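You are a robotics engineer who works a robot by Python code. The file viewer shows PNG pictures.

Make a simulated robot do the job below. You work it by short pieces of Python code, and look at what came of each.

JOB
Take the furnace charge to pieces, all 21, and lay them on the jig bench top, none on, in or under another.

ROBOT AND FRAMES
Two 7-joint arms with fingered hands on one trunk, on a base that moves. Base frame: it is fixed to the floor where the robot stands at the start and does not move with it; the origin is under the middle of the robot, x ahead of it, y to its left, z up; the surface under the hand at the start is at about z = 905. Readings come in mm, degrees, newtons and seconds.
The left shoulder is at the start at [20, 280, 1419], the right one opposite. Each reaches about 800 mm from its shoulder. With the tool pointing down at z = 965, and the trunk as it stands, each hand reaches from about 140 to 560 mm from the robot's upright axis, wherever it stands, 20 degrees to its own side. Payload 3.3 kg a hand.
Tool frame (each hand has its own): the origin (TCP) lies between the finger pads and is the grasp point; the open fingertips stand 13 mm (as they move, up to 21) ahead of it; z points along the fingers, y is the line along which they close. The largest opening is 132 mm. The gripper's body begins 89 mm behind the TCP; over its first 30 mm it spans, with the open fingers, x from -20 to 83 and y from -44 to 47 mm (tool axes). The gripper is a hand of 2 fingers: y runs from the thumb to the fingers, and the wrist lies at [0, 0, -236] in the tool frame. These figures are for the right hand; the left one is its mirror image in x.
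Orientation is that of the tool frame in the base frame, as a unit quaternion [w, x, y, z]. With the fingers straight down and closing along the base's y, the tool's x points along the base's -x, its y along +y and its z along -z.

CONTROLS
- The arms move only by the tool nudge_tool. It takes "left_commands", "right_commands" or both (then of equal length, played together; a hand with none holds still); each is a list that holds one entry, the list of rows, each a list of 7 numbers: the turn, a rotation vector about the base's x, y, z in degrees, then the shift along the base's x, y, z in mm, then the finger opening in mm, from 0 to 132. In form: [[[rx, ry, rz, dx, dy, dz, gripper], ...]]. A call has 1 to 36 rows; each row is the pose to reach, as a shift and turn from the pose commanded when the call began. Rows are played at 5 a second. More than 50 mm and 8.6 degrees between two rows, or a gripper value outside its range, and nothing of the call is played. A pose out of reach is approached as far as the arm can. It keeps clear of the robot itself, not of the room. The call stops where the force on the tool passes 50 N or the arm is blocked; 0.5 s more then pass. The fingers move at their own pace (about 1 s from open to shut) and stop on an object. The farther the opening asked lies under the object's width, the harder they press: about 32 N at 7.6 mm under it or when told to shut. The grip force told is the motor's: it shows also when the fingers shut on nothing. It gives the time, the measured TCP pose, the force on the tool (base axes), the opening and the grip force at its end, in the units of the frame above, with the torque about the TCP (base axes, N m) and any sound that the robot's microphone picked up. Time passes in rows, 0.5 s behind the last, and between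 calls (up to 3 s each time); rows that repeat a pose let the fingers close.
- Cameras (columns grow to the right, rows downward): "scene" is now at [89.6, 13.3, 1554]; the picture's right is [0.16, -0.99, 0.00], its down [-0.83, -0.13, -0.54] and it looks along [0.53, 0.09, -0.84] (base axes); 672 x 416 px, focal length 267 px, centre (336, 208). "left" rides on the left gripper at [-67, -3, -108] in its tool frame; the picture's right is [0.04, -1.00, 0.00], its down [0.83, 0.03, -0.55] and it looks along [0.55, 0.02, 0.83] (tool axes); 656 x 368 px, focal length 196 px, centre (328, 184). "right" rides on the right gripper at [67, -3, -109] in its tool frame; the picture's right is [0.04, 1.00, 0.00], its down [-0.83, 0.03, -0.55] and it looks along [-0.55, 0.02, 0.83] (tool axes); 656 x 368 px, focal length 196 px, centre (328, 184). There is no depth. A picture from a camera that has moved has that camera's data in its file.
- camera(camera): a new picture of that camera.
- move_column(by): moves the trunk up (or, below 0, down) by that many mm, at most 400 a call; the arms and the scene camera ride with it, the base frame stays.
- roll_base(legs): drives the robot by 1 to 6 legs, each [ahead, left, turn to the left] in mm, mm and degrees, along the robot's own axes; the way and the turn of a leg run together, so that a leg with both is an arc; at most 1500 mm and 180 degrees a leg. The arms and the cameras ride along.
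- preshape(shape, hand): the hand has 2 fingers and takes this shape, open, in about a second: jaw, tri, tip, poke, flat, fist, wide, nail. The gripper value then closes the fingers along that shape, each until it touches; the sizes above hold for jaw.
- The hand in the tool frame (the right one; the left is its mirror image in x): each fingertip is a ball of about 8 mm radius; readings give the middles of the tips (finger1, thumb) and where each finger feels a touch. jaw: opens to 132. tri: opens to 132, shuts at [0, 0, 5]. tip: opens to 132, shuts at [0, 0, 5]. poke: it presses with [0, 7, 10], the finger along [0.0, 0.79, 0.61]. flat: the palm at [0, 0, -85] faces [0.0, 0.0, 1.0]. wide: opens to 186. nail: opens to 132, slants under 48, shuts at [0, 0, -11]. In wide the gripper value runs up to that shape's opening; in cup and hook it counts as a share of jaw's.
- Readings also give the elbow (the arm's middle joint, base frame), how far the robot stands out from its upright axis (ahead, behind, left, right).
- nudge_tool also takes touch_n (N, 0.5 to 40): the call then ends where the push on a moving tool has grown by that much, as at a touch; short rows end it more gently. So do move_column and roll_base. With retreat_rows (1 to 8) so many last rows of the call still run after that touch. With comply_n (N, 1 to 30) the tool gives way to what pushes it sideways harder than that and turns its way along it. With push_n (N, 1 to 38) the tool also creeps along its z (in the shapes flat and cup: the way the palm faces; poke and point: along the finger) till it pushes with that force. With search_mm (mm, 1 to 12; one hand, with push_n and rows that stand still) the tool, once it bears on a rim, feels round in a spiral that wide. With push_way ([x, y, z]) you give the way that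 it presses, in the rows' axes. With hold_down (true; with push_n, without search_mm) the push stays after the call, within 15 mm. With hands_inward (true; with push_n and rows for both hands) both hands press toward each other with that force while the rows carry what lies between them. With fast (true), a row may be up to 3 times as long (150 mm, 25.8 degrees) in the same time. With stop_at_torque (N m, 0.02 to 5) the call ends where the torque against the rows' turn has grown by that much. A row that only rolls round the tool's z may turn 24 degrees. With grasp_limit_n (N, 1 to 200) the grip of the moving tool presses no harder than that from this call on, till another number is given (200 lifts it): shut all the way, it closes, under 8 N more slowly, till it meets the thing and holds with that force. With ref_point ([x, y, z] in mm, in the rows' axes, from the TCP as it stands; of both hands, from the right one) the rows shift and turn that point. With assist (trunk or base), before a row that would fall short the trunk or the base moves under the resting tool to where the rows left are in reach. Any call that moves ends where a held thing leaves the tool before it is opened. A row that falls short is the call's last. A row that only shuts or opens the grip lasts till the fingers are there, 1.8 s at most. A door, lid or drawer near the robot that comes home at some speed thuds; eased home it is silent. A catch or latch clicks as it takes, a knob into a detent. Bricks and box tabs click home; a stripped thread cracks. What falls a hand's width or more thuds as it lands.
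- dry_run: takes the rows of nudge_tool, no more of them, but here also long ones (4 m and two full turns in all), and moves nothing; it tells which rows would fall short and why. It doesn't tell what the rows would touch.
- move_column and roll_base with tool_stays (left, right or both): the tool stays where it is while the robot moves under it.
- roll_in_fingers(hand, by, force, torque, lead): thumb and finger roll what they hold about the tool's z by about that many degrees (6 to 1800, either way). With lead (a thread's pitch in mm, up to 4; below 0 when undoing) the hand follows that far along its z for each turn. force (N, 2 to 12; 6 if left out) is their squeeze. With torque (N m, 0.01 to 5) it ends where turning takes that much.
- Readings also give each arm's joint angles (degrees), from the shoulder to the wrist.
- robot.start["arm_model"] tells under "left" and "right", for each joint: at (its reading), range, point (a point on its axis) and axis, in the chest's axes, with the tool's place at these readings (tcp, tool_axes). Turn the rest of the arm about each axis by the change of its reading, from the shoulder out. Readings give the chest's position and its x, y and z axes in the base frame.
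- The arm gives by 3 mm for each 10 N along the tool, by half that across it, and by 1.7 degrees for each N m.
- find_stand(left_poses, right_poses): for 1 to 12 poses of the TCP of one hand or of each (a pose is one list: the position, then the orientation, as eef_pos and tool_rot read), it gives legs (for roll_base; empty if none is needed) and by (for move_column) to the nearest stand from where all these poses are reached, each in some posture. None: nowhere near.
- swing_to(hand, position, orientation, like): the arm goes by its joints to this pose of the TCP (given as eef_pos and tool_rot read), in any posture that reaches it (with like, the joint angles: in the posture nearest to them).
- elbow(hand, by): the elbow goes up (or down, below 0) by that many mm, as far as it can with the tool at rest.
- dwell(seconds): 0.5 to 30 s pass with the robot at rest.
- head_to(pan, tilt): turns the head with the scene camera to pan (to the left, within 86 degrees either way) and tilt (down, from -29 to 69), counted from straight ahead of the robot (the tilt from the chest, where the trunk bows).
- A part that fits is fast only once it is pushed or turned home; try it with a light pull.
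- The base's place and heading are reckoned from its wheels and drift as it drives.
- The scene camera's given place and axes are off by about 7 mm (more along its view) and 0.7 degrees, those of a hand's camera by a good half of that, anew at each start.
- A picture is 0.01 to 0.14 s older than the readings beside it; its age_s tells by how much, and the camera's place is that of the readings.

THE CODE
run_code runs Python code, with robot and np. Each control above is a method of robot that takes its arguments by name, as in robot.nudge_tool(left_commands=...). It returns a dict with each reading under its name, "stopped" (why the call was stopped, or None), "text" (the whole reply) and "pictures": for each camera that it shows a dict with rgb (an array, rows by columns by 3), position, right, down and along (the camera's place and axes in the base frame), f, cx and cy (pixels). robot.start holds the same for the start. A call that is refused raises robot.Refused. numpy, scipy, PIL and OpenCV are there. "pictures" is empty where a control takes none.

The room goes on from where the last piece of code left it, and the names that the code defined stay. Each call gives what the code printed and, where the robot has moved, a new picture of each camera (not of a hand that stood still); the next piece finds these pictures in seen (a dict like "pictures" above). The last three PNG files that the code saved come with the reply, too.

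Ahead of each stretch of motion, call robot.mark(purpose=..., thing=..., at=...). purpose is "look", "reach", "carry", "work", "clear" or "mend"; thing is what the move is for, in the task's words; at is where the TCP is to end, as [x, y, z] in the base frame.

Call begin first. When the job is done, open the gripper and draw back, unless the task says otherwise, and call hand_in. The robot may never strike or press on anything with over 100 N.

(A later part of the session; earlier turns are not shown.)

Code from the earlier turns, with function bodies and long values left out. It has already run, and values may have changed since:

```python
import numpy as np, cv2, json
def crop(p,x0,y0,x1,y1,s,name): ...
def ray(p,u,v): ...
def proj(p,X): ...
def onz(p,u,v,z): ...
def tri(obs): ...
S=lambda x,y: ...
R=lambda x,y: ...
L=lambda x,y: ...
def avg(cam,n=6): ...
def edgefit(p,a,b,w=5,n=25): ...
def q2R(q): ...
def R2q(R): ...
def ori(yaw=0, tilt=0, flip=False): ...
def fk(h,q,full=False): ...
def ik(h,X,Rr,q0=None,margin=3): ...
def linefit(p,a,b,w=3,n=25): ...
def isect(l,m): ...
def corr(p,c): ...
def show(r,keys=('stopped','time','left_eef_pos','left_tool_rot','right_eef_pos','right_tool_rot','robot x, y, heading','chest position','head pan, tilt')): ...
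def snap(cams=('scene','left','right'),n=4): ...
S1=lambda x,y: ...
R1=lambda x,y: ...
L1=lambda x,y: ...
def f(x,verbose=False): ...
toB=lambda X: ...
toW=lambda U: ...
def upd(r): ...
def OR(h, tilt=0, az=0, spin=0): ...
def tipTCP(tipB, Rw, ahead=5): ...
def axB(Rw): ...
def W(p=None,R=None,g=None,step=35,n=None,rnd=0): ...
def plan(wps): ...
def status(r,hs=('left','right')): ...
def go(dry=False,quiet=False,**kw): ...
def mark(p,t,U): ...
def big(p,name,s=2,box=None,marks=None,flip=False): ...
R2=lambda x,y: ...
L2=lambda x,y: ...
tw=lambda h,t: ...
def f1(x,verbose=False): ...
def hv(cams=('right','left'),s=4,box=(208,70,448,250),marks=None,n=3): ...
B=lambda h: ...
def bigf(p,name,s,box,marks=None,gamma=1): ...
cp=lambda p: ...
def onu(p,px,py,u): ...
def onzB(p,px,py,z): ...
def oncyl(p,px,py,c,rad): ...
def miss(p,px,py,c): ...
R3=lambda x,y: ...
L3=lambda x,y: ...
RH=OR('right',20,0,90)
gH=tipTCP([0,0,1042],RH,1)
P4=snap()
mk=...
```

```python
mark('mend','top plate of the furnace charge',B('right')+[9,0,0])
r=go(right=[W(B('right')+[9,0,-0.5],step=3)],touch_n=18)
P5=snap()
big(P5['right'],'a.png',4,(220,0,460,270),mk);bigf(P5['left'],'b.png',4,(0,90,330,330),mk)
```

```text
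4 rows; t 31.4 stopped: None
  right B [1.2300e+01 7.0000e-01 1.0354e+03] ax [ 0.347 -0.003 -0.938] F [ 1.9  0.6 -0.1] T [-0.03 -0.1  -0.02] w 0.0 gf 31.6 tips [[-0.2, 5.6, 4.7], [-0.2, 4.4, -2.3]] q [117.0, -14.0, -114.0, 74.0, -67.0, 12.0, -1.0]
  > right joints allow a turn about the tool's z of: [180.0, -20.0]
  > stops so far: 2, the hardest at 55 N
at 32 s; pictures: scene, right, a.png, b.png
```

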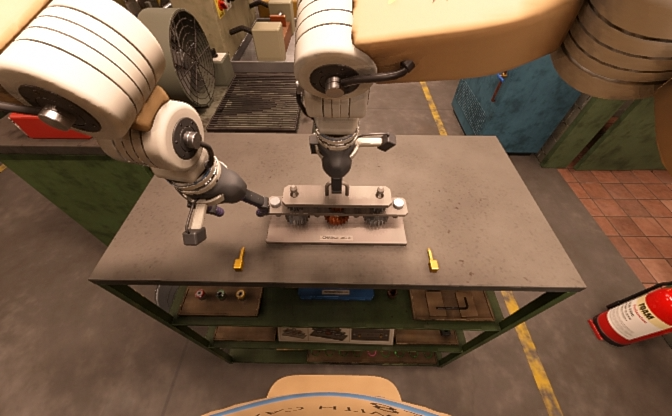

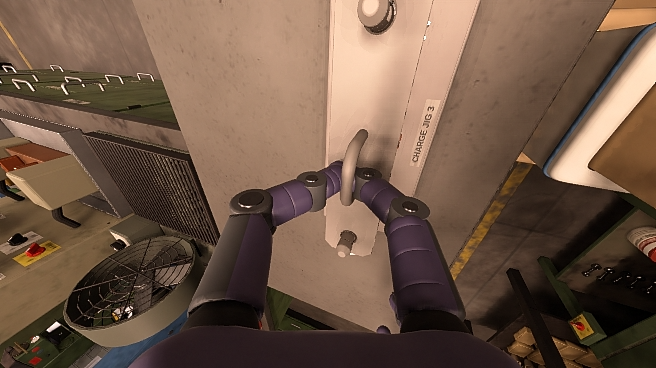

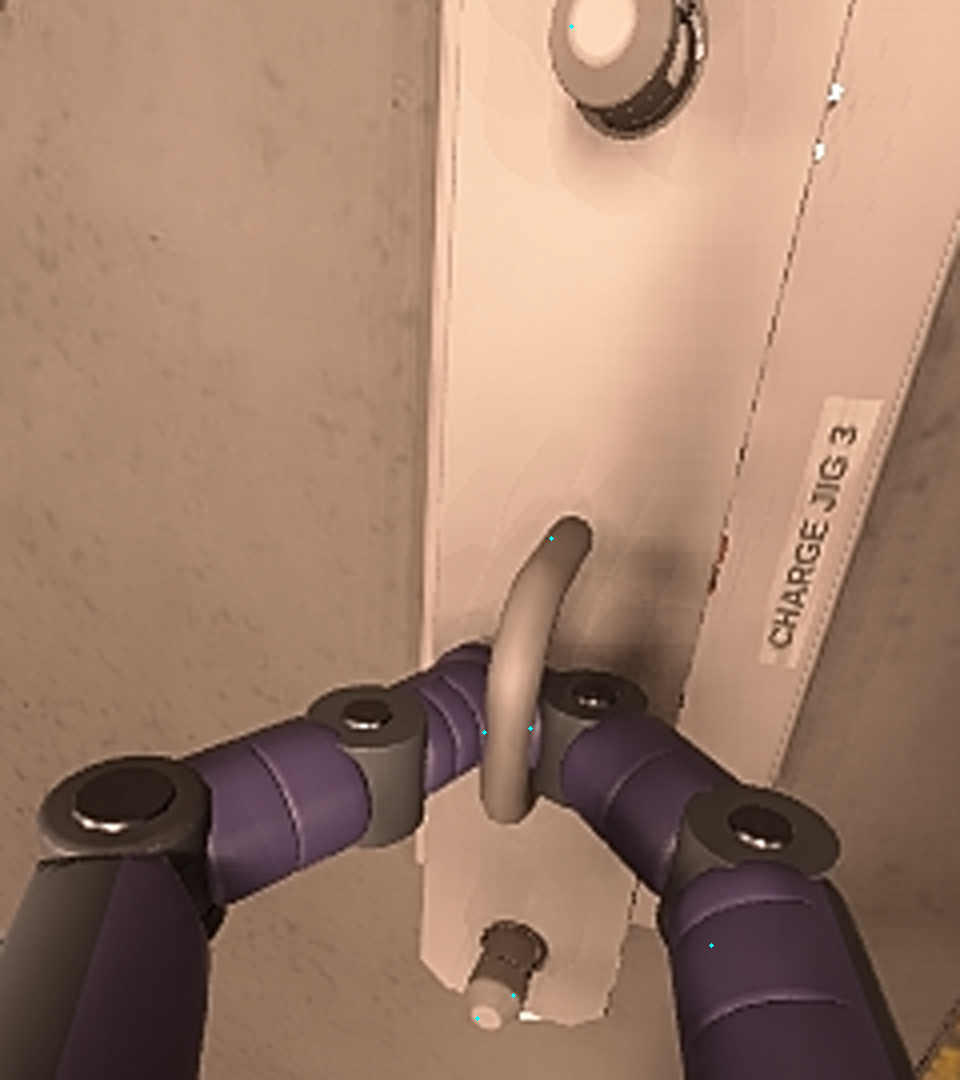

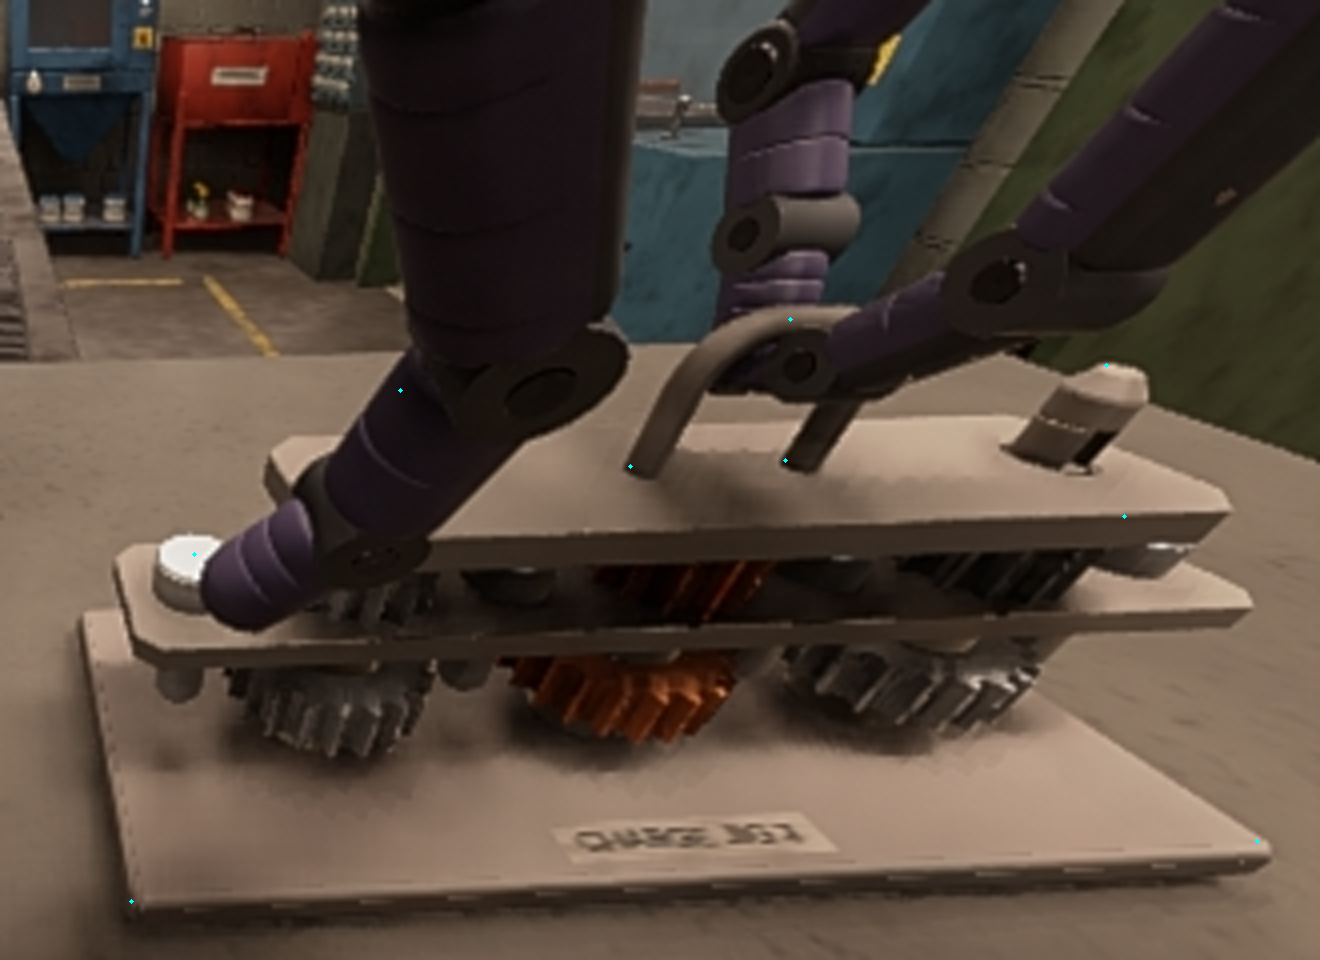

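```python
mark('carry','top plate of the furnace charge',B('right')+[0,0,45])
r=go(right=[W(B('right')+[0,0,45],step=6)],touch_n=18)
P5=snap()
big(P5['right'],'a.png',4,(220,0,460,270),mk);bigf(P5['left'],'b.png',4,(0,90,330,368),mk)
```

```text
8 rows; t 33.9 stopped: None
  right B [  10.5   -1.2 1081.8] ax [ 0.347 -0.003 -0.938] F [ 0.9 -0.9 -8.9] T [ 0.02 -0.14 -0.01] w 0.0 gf 32.5 tips [[-0.2, 5.6, 4.7], [-0.3, 5.6, -1.9]] q [122.0, -14.0, -111.0, 72.0, -70.0, 17.0, -3.0]
  > right joints allow a turn about the tool's z of: [180.0, 0.0]
  > stops so far: 2, the hardest at 55 N
at 34 s; pictures: scene, right, a.png, b.png
```

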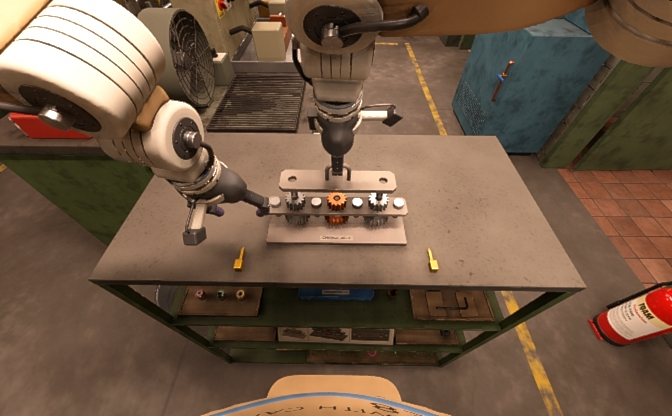

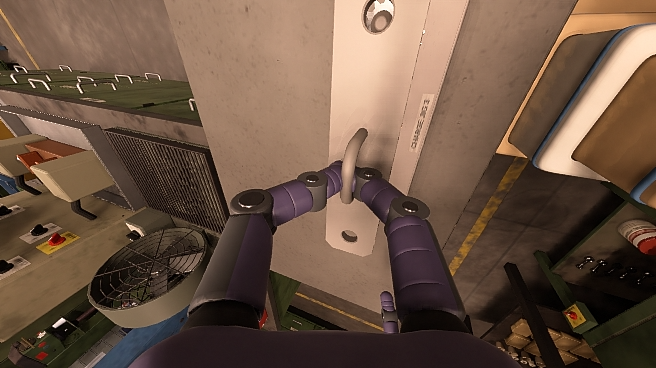

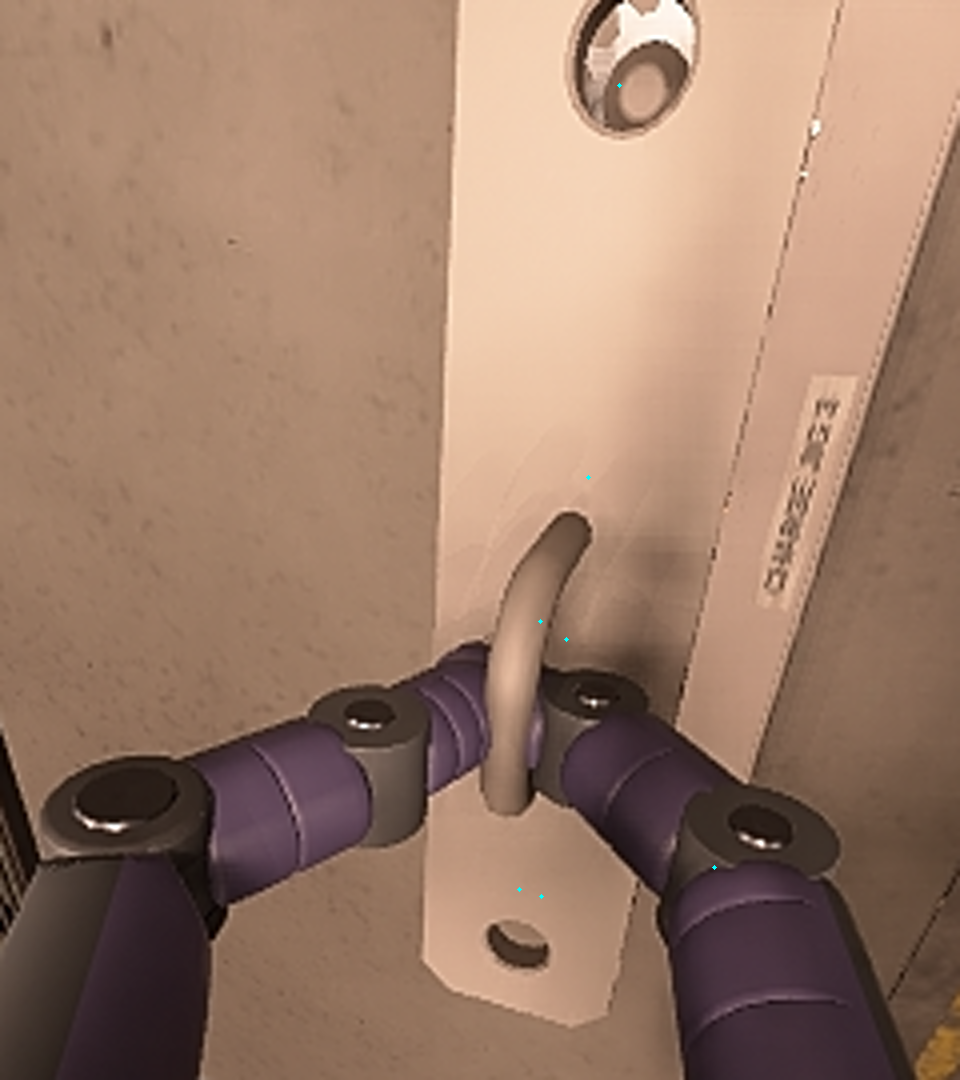

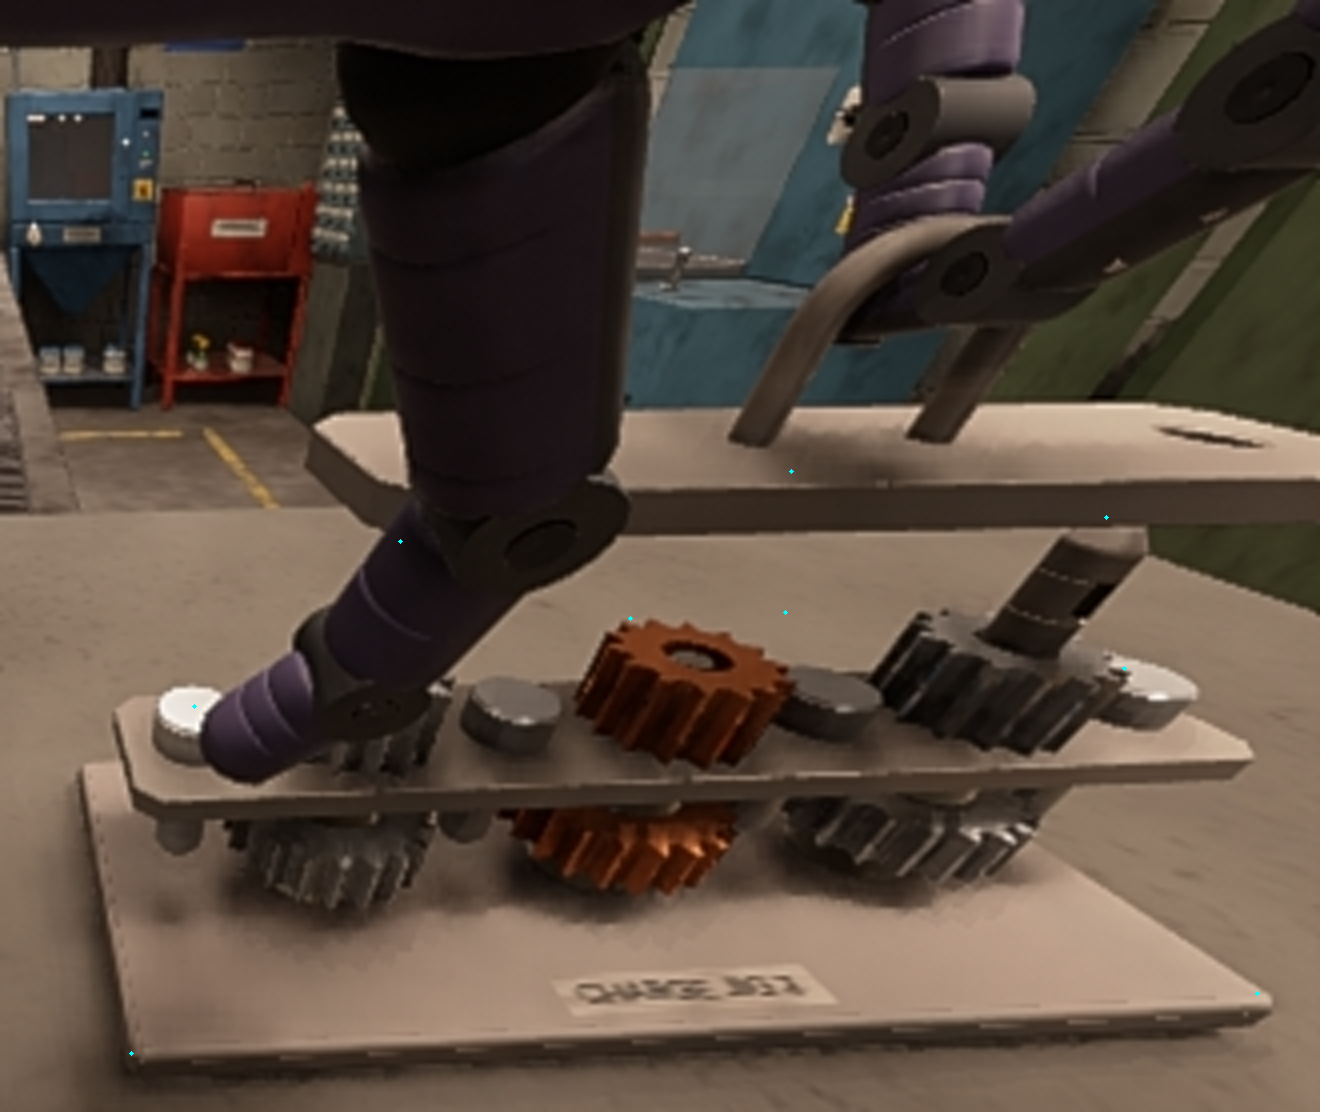

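```python
mark('carry','top plate of the furnace charge',[125,-270,944])
w=[W([18,-14,1083],step=15),W([65,-120,1080],step=28,rnd=1),W([120,-255,1000],step=28,rnd=1),W([125,-270,956],step=18)]
r=go(dry=True,right=w)
if 'every row' in r['text']:
    r=go(right=w)
    if not r['stopped']:
        r=go(right=[W([125,-270,938],step=4)],touch_n=6)
P6=snap()
bigf(P6['left'],'b.png',4,(0,90,330,330));bigf(P6['scene'],'c.png',9,(256,170,416,250))
```

```text
15 rows; every row is in reach
right fingertips at the last pose, as now bent (base frame): [[703.0, -151.0, 949.0], [701.0, -151.0, 956.0]]
15 rows; t 38.1 stopped: None
  right B [ 123.8 -269.7  957.1] ax [ 0.346 -0.001 -0.938] F [-0.3  0.3 -8.5] T [-0.02 -0.08  0.02] w 0.0 gf 32.0 tips [[-0.2, 5.6, 4.7], [-0.3, 5.6, -1.9]] q [105.0, 20.0, -128.0, 68.0, -50.0, 8.0, -36.0]
  > right joints allow a turn about the tool's z of: [240.0, -140.0]
  > stops so far: 2, the hardest at 55 N
5 rows; t 39.6 stopped: stopped in row 5 (right hand): the force on the tool changed by as much as was asked; the commanded pose now lies on the row's line, as far along as the tool got
  right B [ 125.2 -269.2  945. ] ax [ 0.346 -0.001 -0.938] F [ 1.7 -0.6 -9.2] T [ 0.01 -0.12  0.  ] w 0.0 gf 31.8 tips [[-0.2, 5.6, 4.7], [-0.3, 5.6, -1.9]] q [104.0, 20.0, -128.0, 67.0, -49.0, 8.0, -37.0]
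  > right joints allow a turn about the tool's z of: [360.0, -140.0]
  > stops so far: 2, the hardest at 55 N
  > stopped in row 5 (right hand): the force on the tool changed by as much as was asked; the commanded pose now lies on the row's line, as far along as the tool got
at 40 s; pictures: scene, right, b.png, c.png
```

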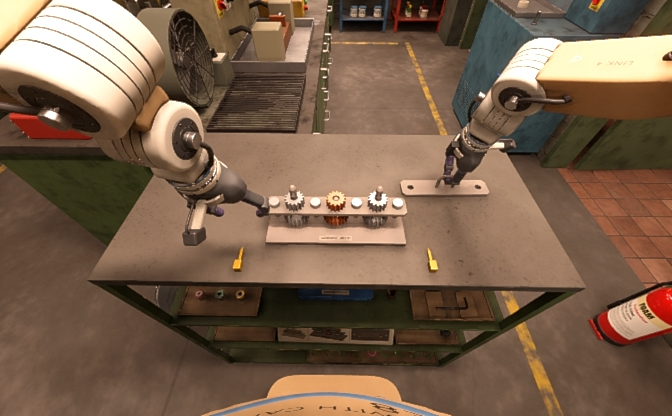

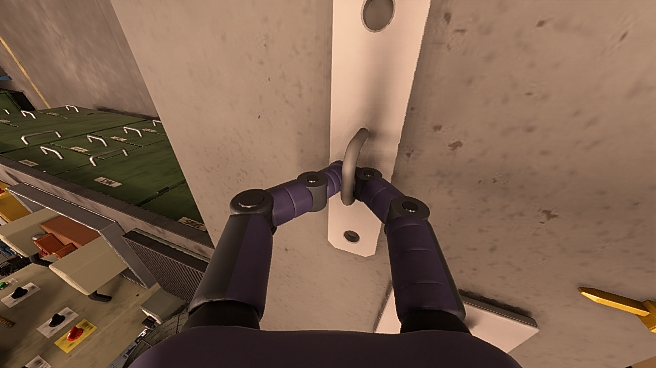

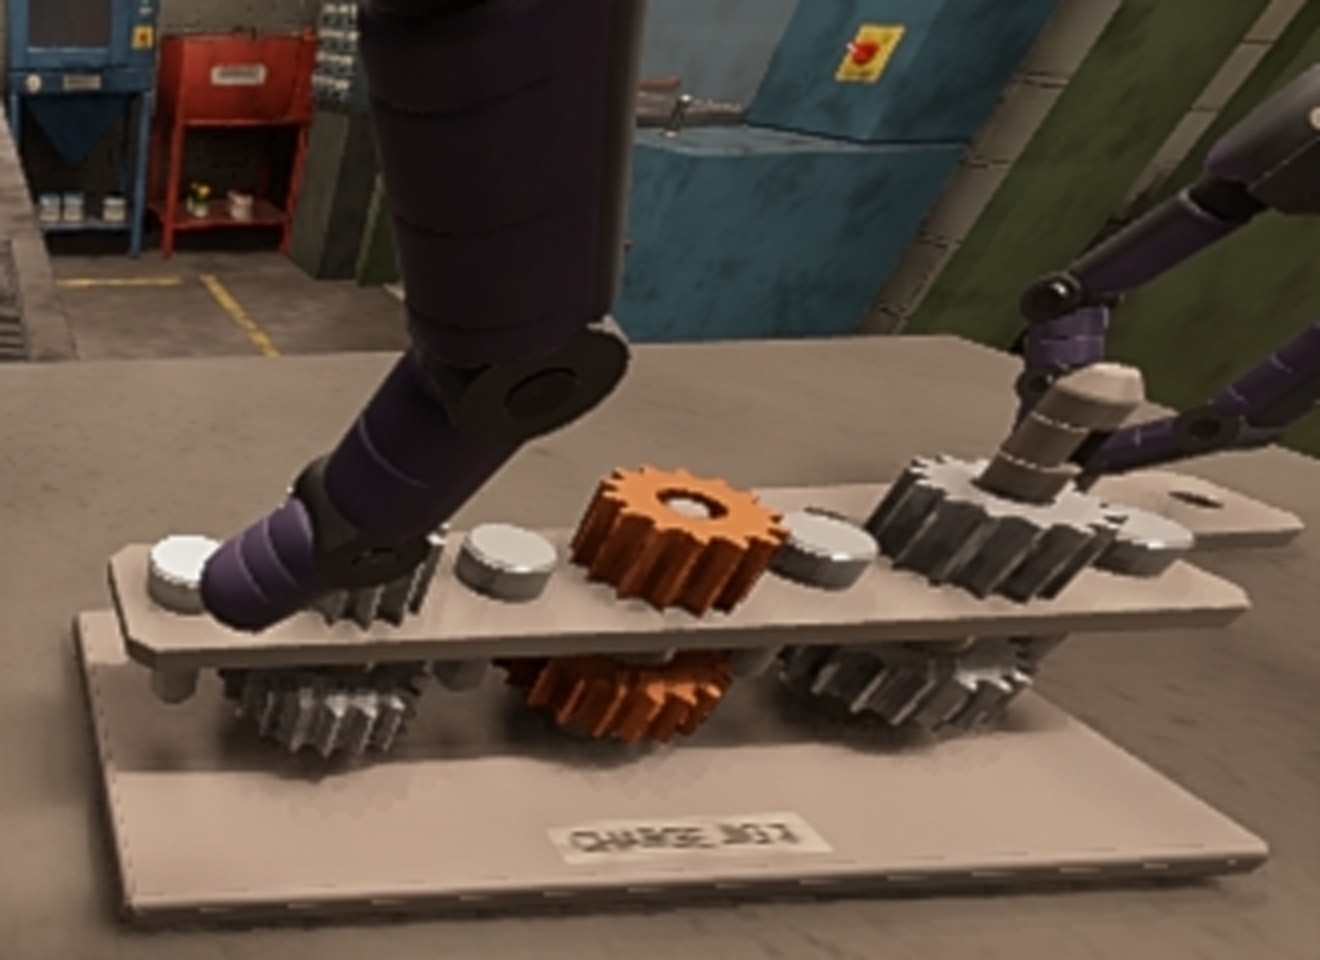

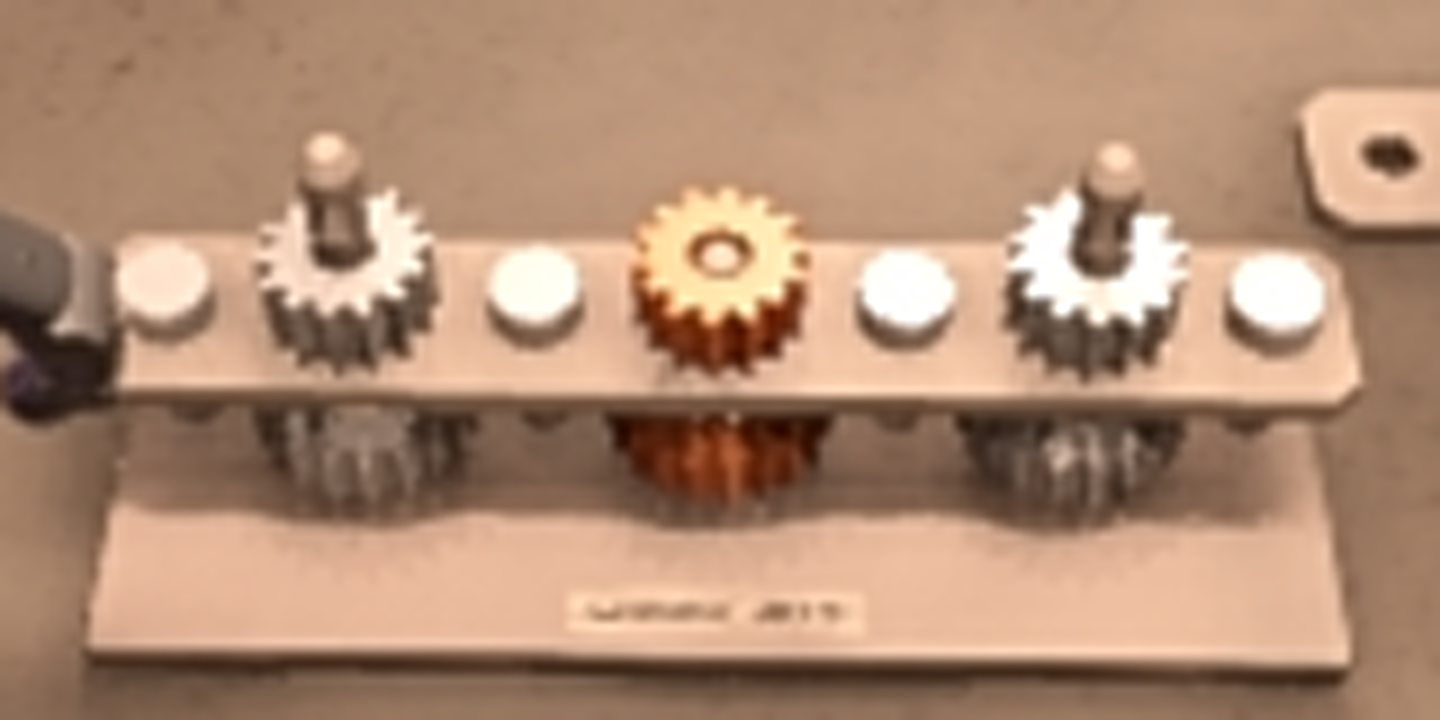

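```python
J=np.array([-3,0.3,0])
SG={'left':1,'right':-1}
def ORs(h,tilt,az): return OR(h,tilt,-SG[h]*az)
mark('clear','top plate of the furnace charge',[103,-268,990])
r=go(right=[W([125,-269,942.5],n=1),W([119,-269,944],g=40,n=3),W([103,-268,990],g=46,step=20)])
assert not r['stopped']
RP={h:ORs(h,20,40) for h in SG}
G={h:tipTCP(J+[0,85*SG[h],988],RP[h]) for h in SG}
wl=[W([-45,140,1045],ORs('left',20,20),55,rnd=1),W(G['left']-axB(RP['left'])*52,RP['left'],54,rnd=1),W(G['left'],step=14)]
wr=[W([45,-185,1050],OR('right',20,20,45),52,rnd=1),W(G['right']-axB(RP['right'])*52,RP['right'],54,rnd=1),W(G['right'],step=14)]
r=go(dry=True,left=wl,right=wr)
if 'every row' in r['text']:
    mark('reach','outer pinions of the furnace charge',G['right'])
    r=go(left=wl,right=wr)
D=hv()
```

```text
7 rows; t 42.0 stopped: None
  right B [ 103.3 -267.8  990.3] ax [ 0.345 -0.002 -0.939] F [-0.3 -0.6  0.4] T [-0.05  0.    0.02] w 44.9 gf 0.0 tips [[-0.5, 31.2, 6.2], [-0.4, -31.1, 5.0]] q [111.0, 24.0, -126.0, 77.0, -55.0, 7.0, -34.0]
  > right joints allow a turn about the tool's z of: [220.0, -150.0]
  > stops so far: 2, the hardest at 55 N
12 rows; every row is in reach
left fingertips at the last pose, as now bent (base frame): [[466.0, 119.0, 987.0], [495.0, 187.0, 987.0]]
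right fingertips at the last pose, as now bent (base frame): [[505.0, 7.0, 987.0], [557.0, -28.0, 988.0]]
12 rows; t 45.6 stopped: None
  left B [ -5.7  87.8 992.5] ax [ 0.256 -0.217 -0.942] F [-0.2 -0.4 -0.5] T [-0.02 -0.02 -0.02] w 54.0 gf 0.0 tips [[-0.2, 34.8, 5.3], [0.2, -35.8, 5.1]] q [110.0, 15.0, -113.0, 98.0, -55.0, 2.0, 45.0]
  right B [ -5.3 -86.7 994.4] ax [ 0.262  0.223 -0.939] F [-0.4  0.8  0.8] T [0.01 0.03 0.02] w 53.5 gf 0.1 tips [[-0.3, 34.9, 4.7], [0.9, -34.5, 4.9]] q [103.0, 18.0, -103.0, 98.0, -64.0, -3.0, 41.0]
  > left joints allow a turn about the tool's z of: [230.0, -140.0]
  > right joints allow a turn about the tool's z of: [140.0, -230.0]
  > stops so far: 2, the hardest at 55 N
at 46 s; pictures: scene, right, left, a.png
```

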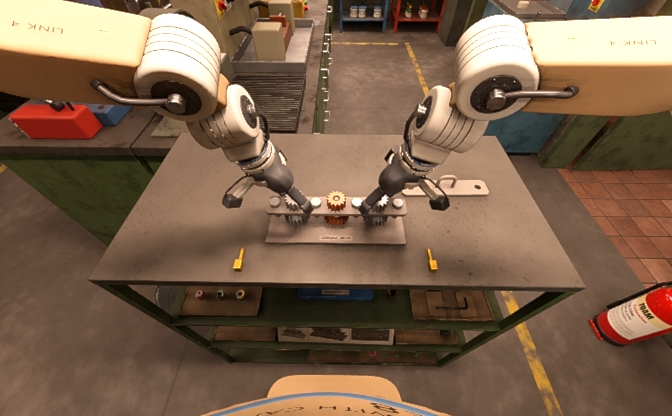

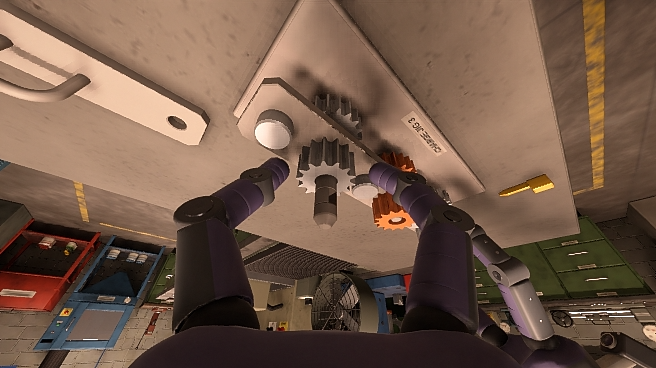

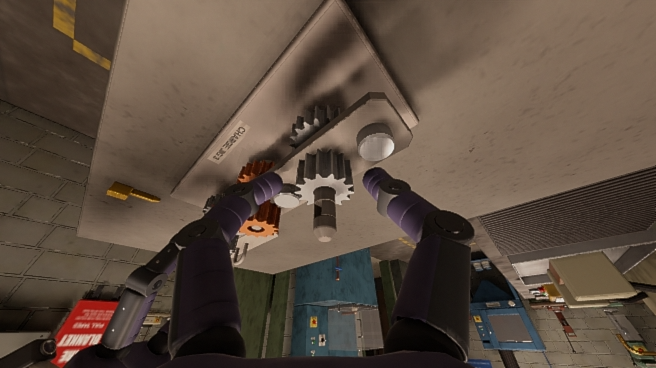

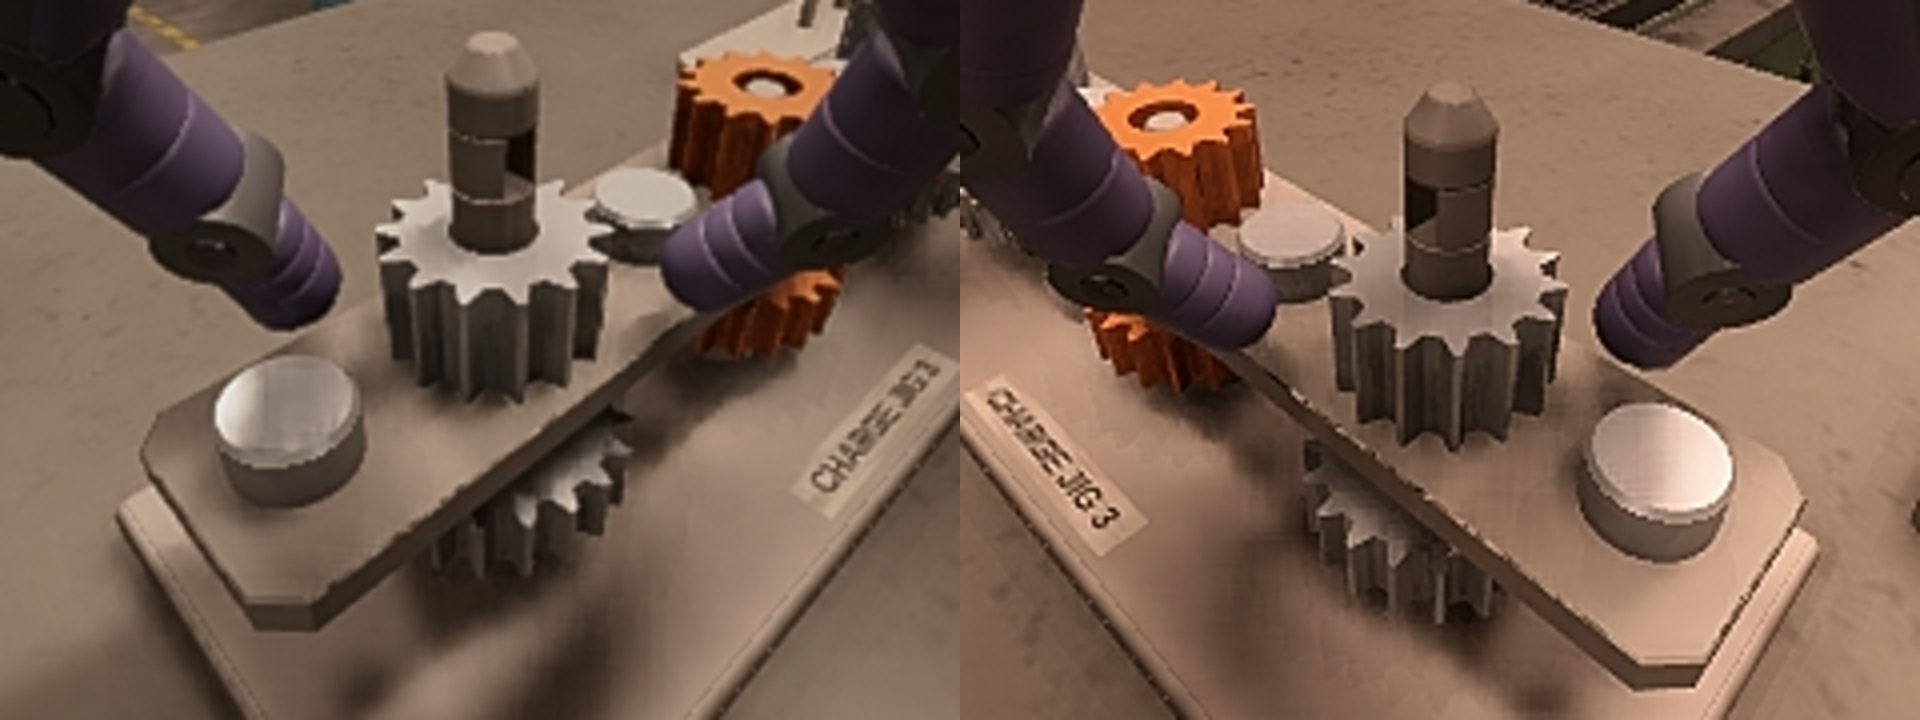

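```python
def HV(x,y,D_=None):
    D_=D_ or D
    return (D_['left'],448-x/4,250-y/4) if x<960 else (D_['right'],448-(x-960)/4,250-y/4)
print(onzB(*HV(490,42),1029),onzB(*HV(1447,92),1029),onzB(*HV(493,232),998),onzB(*HV(1447,277),998))
print('mid',onzB(*HV(766,82),998),onzB(*HV(1165,116),998))
print('pins',onzB(*HV(288,410),985),onzB(*HV(645,199),985),onzB(*HV(1290,233),985),onzB(*HV(1660,458),985))
mark('reach','outer pinions of the furnace charge',G['right'])
r=go(left=[W(G['left']+[0.5,0.3,0],g=44),W(g=0),W(n=2)],right=[W(G['right']+[0.5,-0.3,0],g=44),W(g=0),W(n=2)],grasp_limit_n=15)
D=hv()
```

```text
[   4.    82.7 1029. ] [  -2.1  -84.3 1029. ] [2.00e-01 8.59e+01 9.98e+02] [ -4.4 -87.2 998. ]
mid [ 9.00e-01 -0.00e+00  9.98e+02] [ -3.6  -3.4 998. ]
pins [  1.  127.6 985. ] [8.00e-01 4.18e+01 9.85e+02] [ -2.7 -43.2 985. ] [  -2.8 -128.2  985. ]
4 rows; t 47.7 stopped: None
  left B [ -3.7  85.2 992.4] ax [ 0.257 -0.217 -0.942] F [ 0.1  1.6 -0.3] T [ 0.01 -0.01  0.  ] w 33.9 gf 15.1 tips [[0.4, 24.1, 5.2], [0.1, -25.1, 4.1]] q [110.0, 14.0, -113.0, 98.0, -55.0, 2.0, 44.0]
  right B [ -2.6 -85.8 993.8] ax [ 0.264  0.221 -0.939] F [-1.1 -1.1  6.2] T [ 0.01 -0.02 -0.01] w 33.4 gf 15.1 tips [[-0.6, 24.8, 5.9], [-0.3, -27.9, 4.8]] q [103.0, 18.0, -103.0, 98.0, -64.0, -2.0, 41.0]
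  > left_mean force: [0.45, 0.83, -0.1]
  > left_touch: [[-0.9, 19.6, 4.9], [1.0, -19.7, 3.8]]
  > right_mean force: [-0.32, -1.52, 8.11]
  > left joints allow a turn about the tool's z of: [230.0, -140.0]
  > right joints allow a turn about the tool's z of: [140.0, -230.0]
  > stops so far: 2, the hardest at 55 N
at 48 s; pictures: scene, right, left, a.png
```

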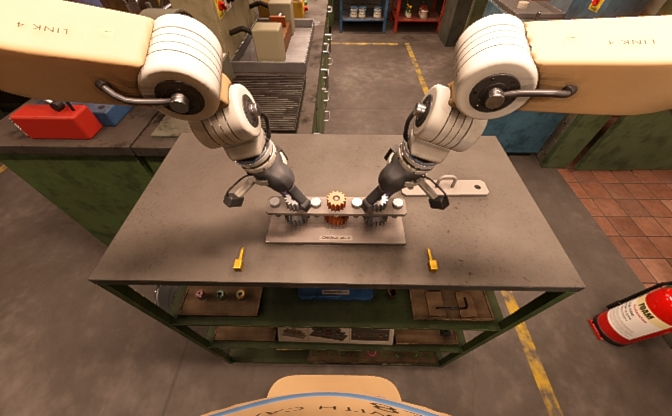

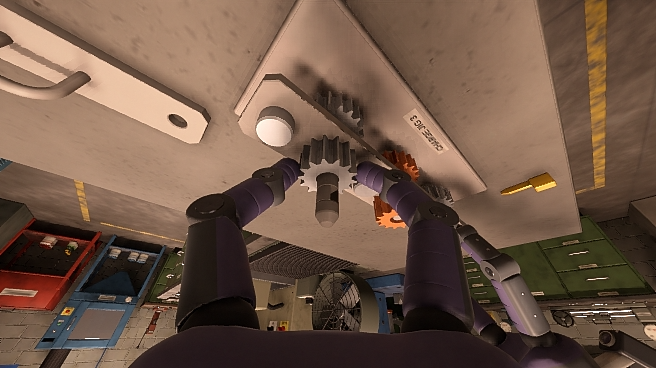

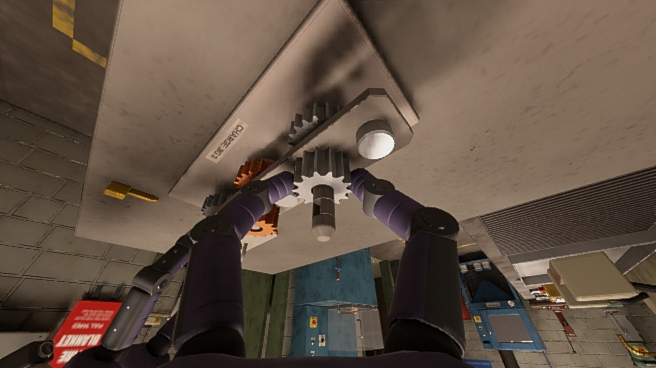

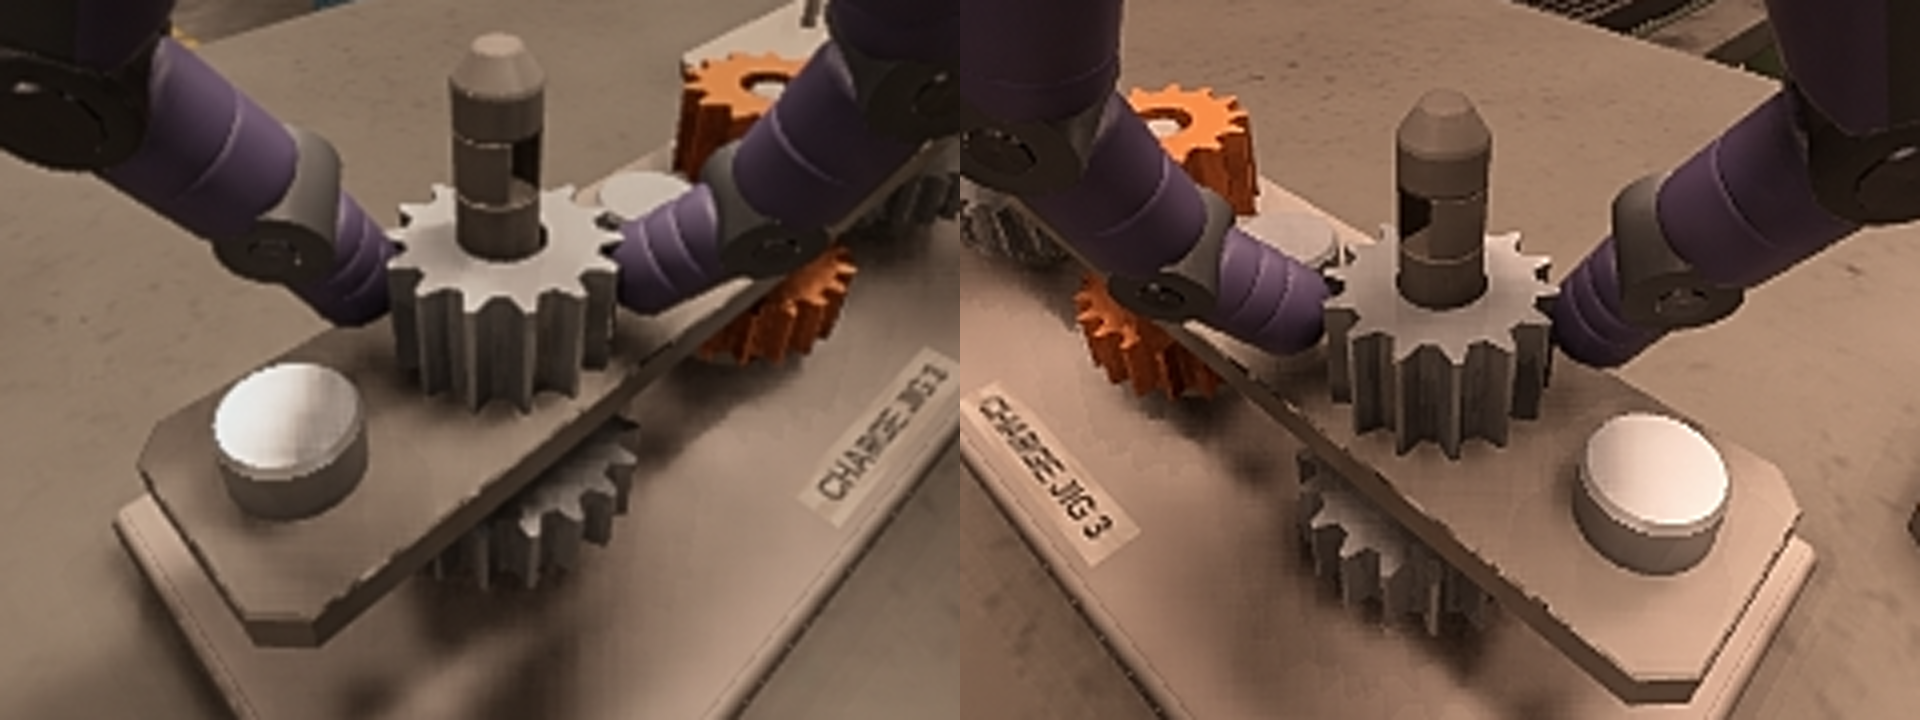

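```python
Z0={h:B(h)[2] for h in SG}
mark('carry','outer pinions of the furnace charge',B('right')+[0,0,64])
r=go(**{h:[W(B(h)+[0,0,10],step=5),W(B(h)+[0,0,64],step=12)] for h in SG})
D=hv()
```

```text
7 rows; t 49.6 stopped: None
  left B [  -3.    86.8 1056.6] ax [ 0.257 -0.217 -0.942] F [ 0.1 -0.  -0.6] T [0.02 0.   0.02] w 33.9 gf 14.6 tips [[0.4, 24.1, 5.2], [0.1, -25.1, 4.1]] q [118.0, 15.0, -110.0, 98.0, -59.0, 10.0, 46.0]
  right B [  -3.7  -85.5 1055.4] ax [ 0.262  0.221 -0.939] F [ 0.6  0.3 -0.9] T [-0.03 -0.02 -0.02] w 28.3 gf 14.7 tips [[-0.1, 18.4, 5.0], [-0.4, -22.0, 3.8]] q [111.0, 18.0, -100.0, 97.0, -68.0, 6.0, 42.0]
  > left_touch: [[-0.3, 18.7, 5.7], [-1.2, -19.2, 2.5]]
  > right_touch: [[0.2, 18.1, 5.7], [-0.1, -20.9, 4.0]]
  > left joints allow a turn about the tool's z of: [230.0, -130.0]
  > right joints allow a turn about the tool's z of: [130.0, -230.0]
  > stops so far: 2, the hardest at 55 N
at 50 s; pictures: scene, right, left, a.png
```

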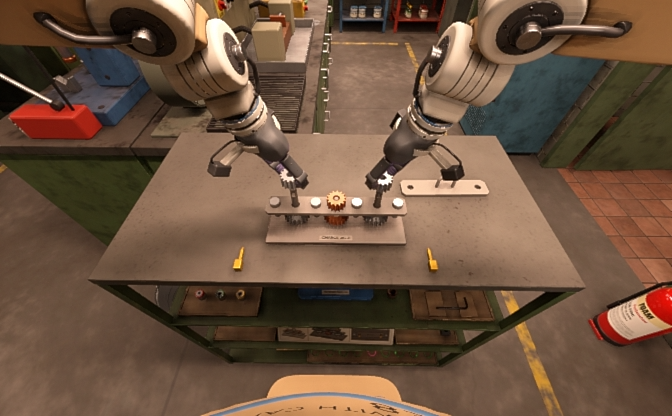

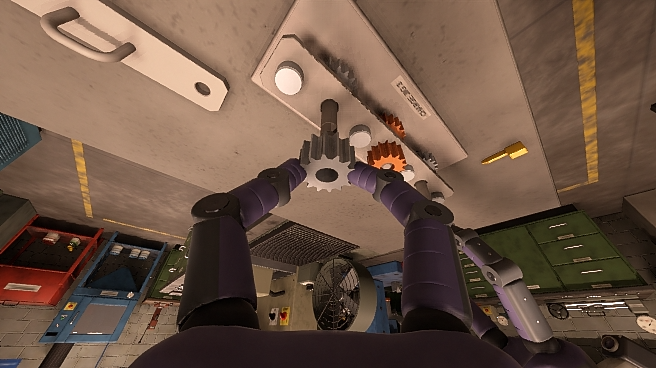

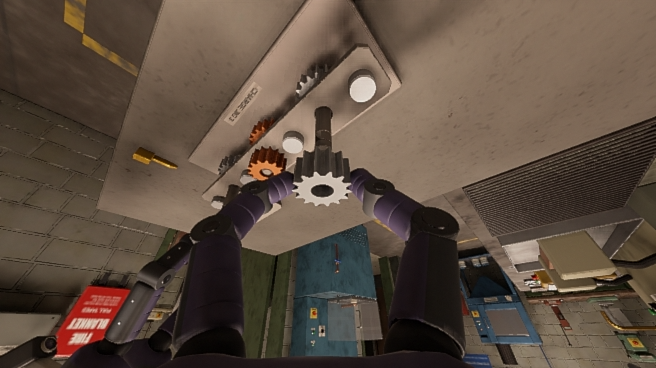

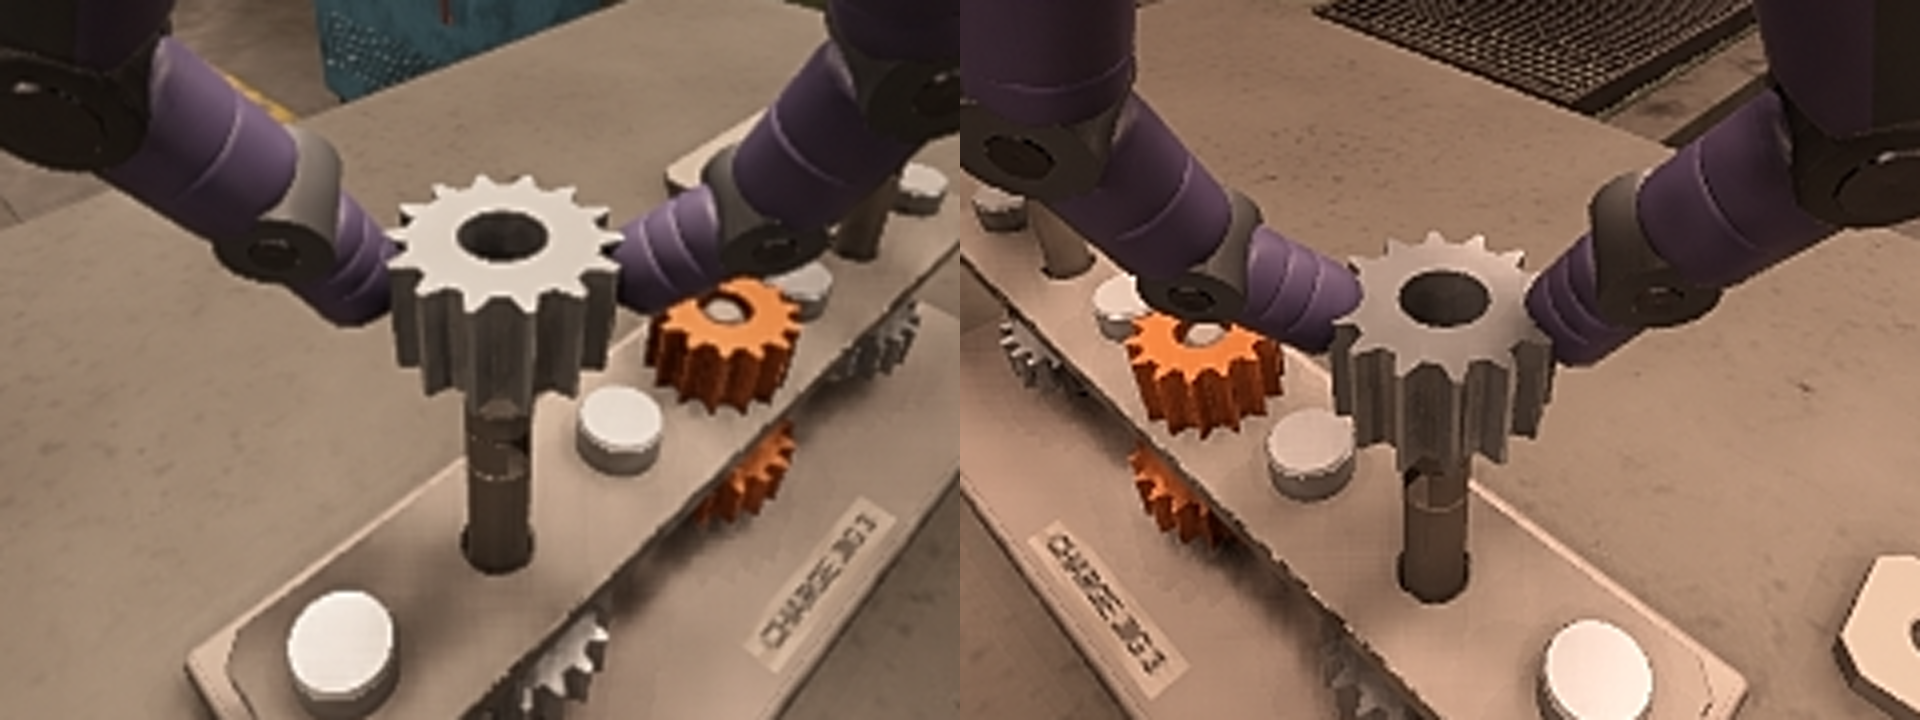

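```python
TZ=906.7
def carry_w(h,slot,z,zc=None):
    p=B(h);s=np.array([slot[0],slot[1],z]);zc=zc or p[2]
    d=s[:2]-p[:2];L=np.linalg.norm(d);e=d/L
    a=np.r_[p[:2]+e*min(L*.6,max(L-70,80)),zc+2]
    return [W(a,step=30,rnd=1),W(s+[-e[0]*6,-e[1]*6,42],step=32,rnd=1),W(s+[0,0,8],step=18),W(s,step=4)]
w={'left':carry_w('left',(100,270),TZ+17.2),'right':carry_w('right',(35,-205),TZ+20.3)}
r=go(dry=True,**w)
if 'every row' in r['text']:
    mark('carry','outer pinions of the furnace charge',[35,-205,927])
    r=go(**w)
D=hv()
```

```text
13 rows; every row is in reach
left fingertips at the last pose, as now bent (base frame): [[519.0, 336.0, 919.0], [538.0, 381.0, 920.0]]
right fingertips at the last pose, as now bent (base frame): [[588.0, -102.0, 922.0], [623.0, -126.0, 923.0]]
13 rows; t 52.4 stopped: None
  left B [ 99.  268.3 924.5] ax [ 0.262 -0.219 -0.94 ] F [-0.4  0.7  0.7] T [-0.01 -0.04  0.01] w 34.0 gf 14.9 tips [[0.4, 24.1, 5.2], [0.1, -25.1, 4.1]] q [100.0, 28.0, -124.0, 68.0, -43.0, 17.0, 8.0]
  right B [  36.3 -204.4  928.3] ax [ 0.264  0.219 -0.939] F [-1.4 -0.5  4.1] T [ 0.01 -0.01 -0.01] w 28.5 gf 15.2 tips [[0.2, 19.2, 4.8], [-0.4, -22.0, 3.8]] q [96.0, 34.0, -109.0, 91.0, -54.0, -2.0, 18.0]
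  > left_touch: [[0.0, 18.5, 5.7], [0.3, -18.5, 4.7]]
  > right_touch: [[0.3, 18.1, 4.3], [-0.3, -19.8, 4.5]]
  > left joints allow a turn about the tool's z of: [190.0, -200.0]
  > right joints allow a turn about the tool's z of: [170.0, -200.0]
  > stops so far: 2, the hardest at 55 N
at 52 s; pictures: scene, right, left, a.png
```

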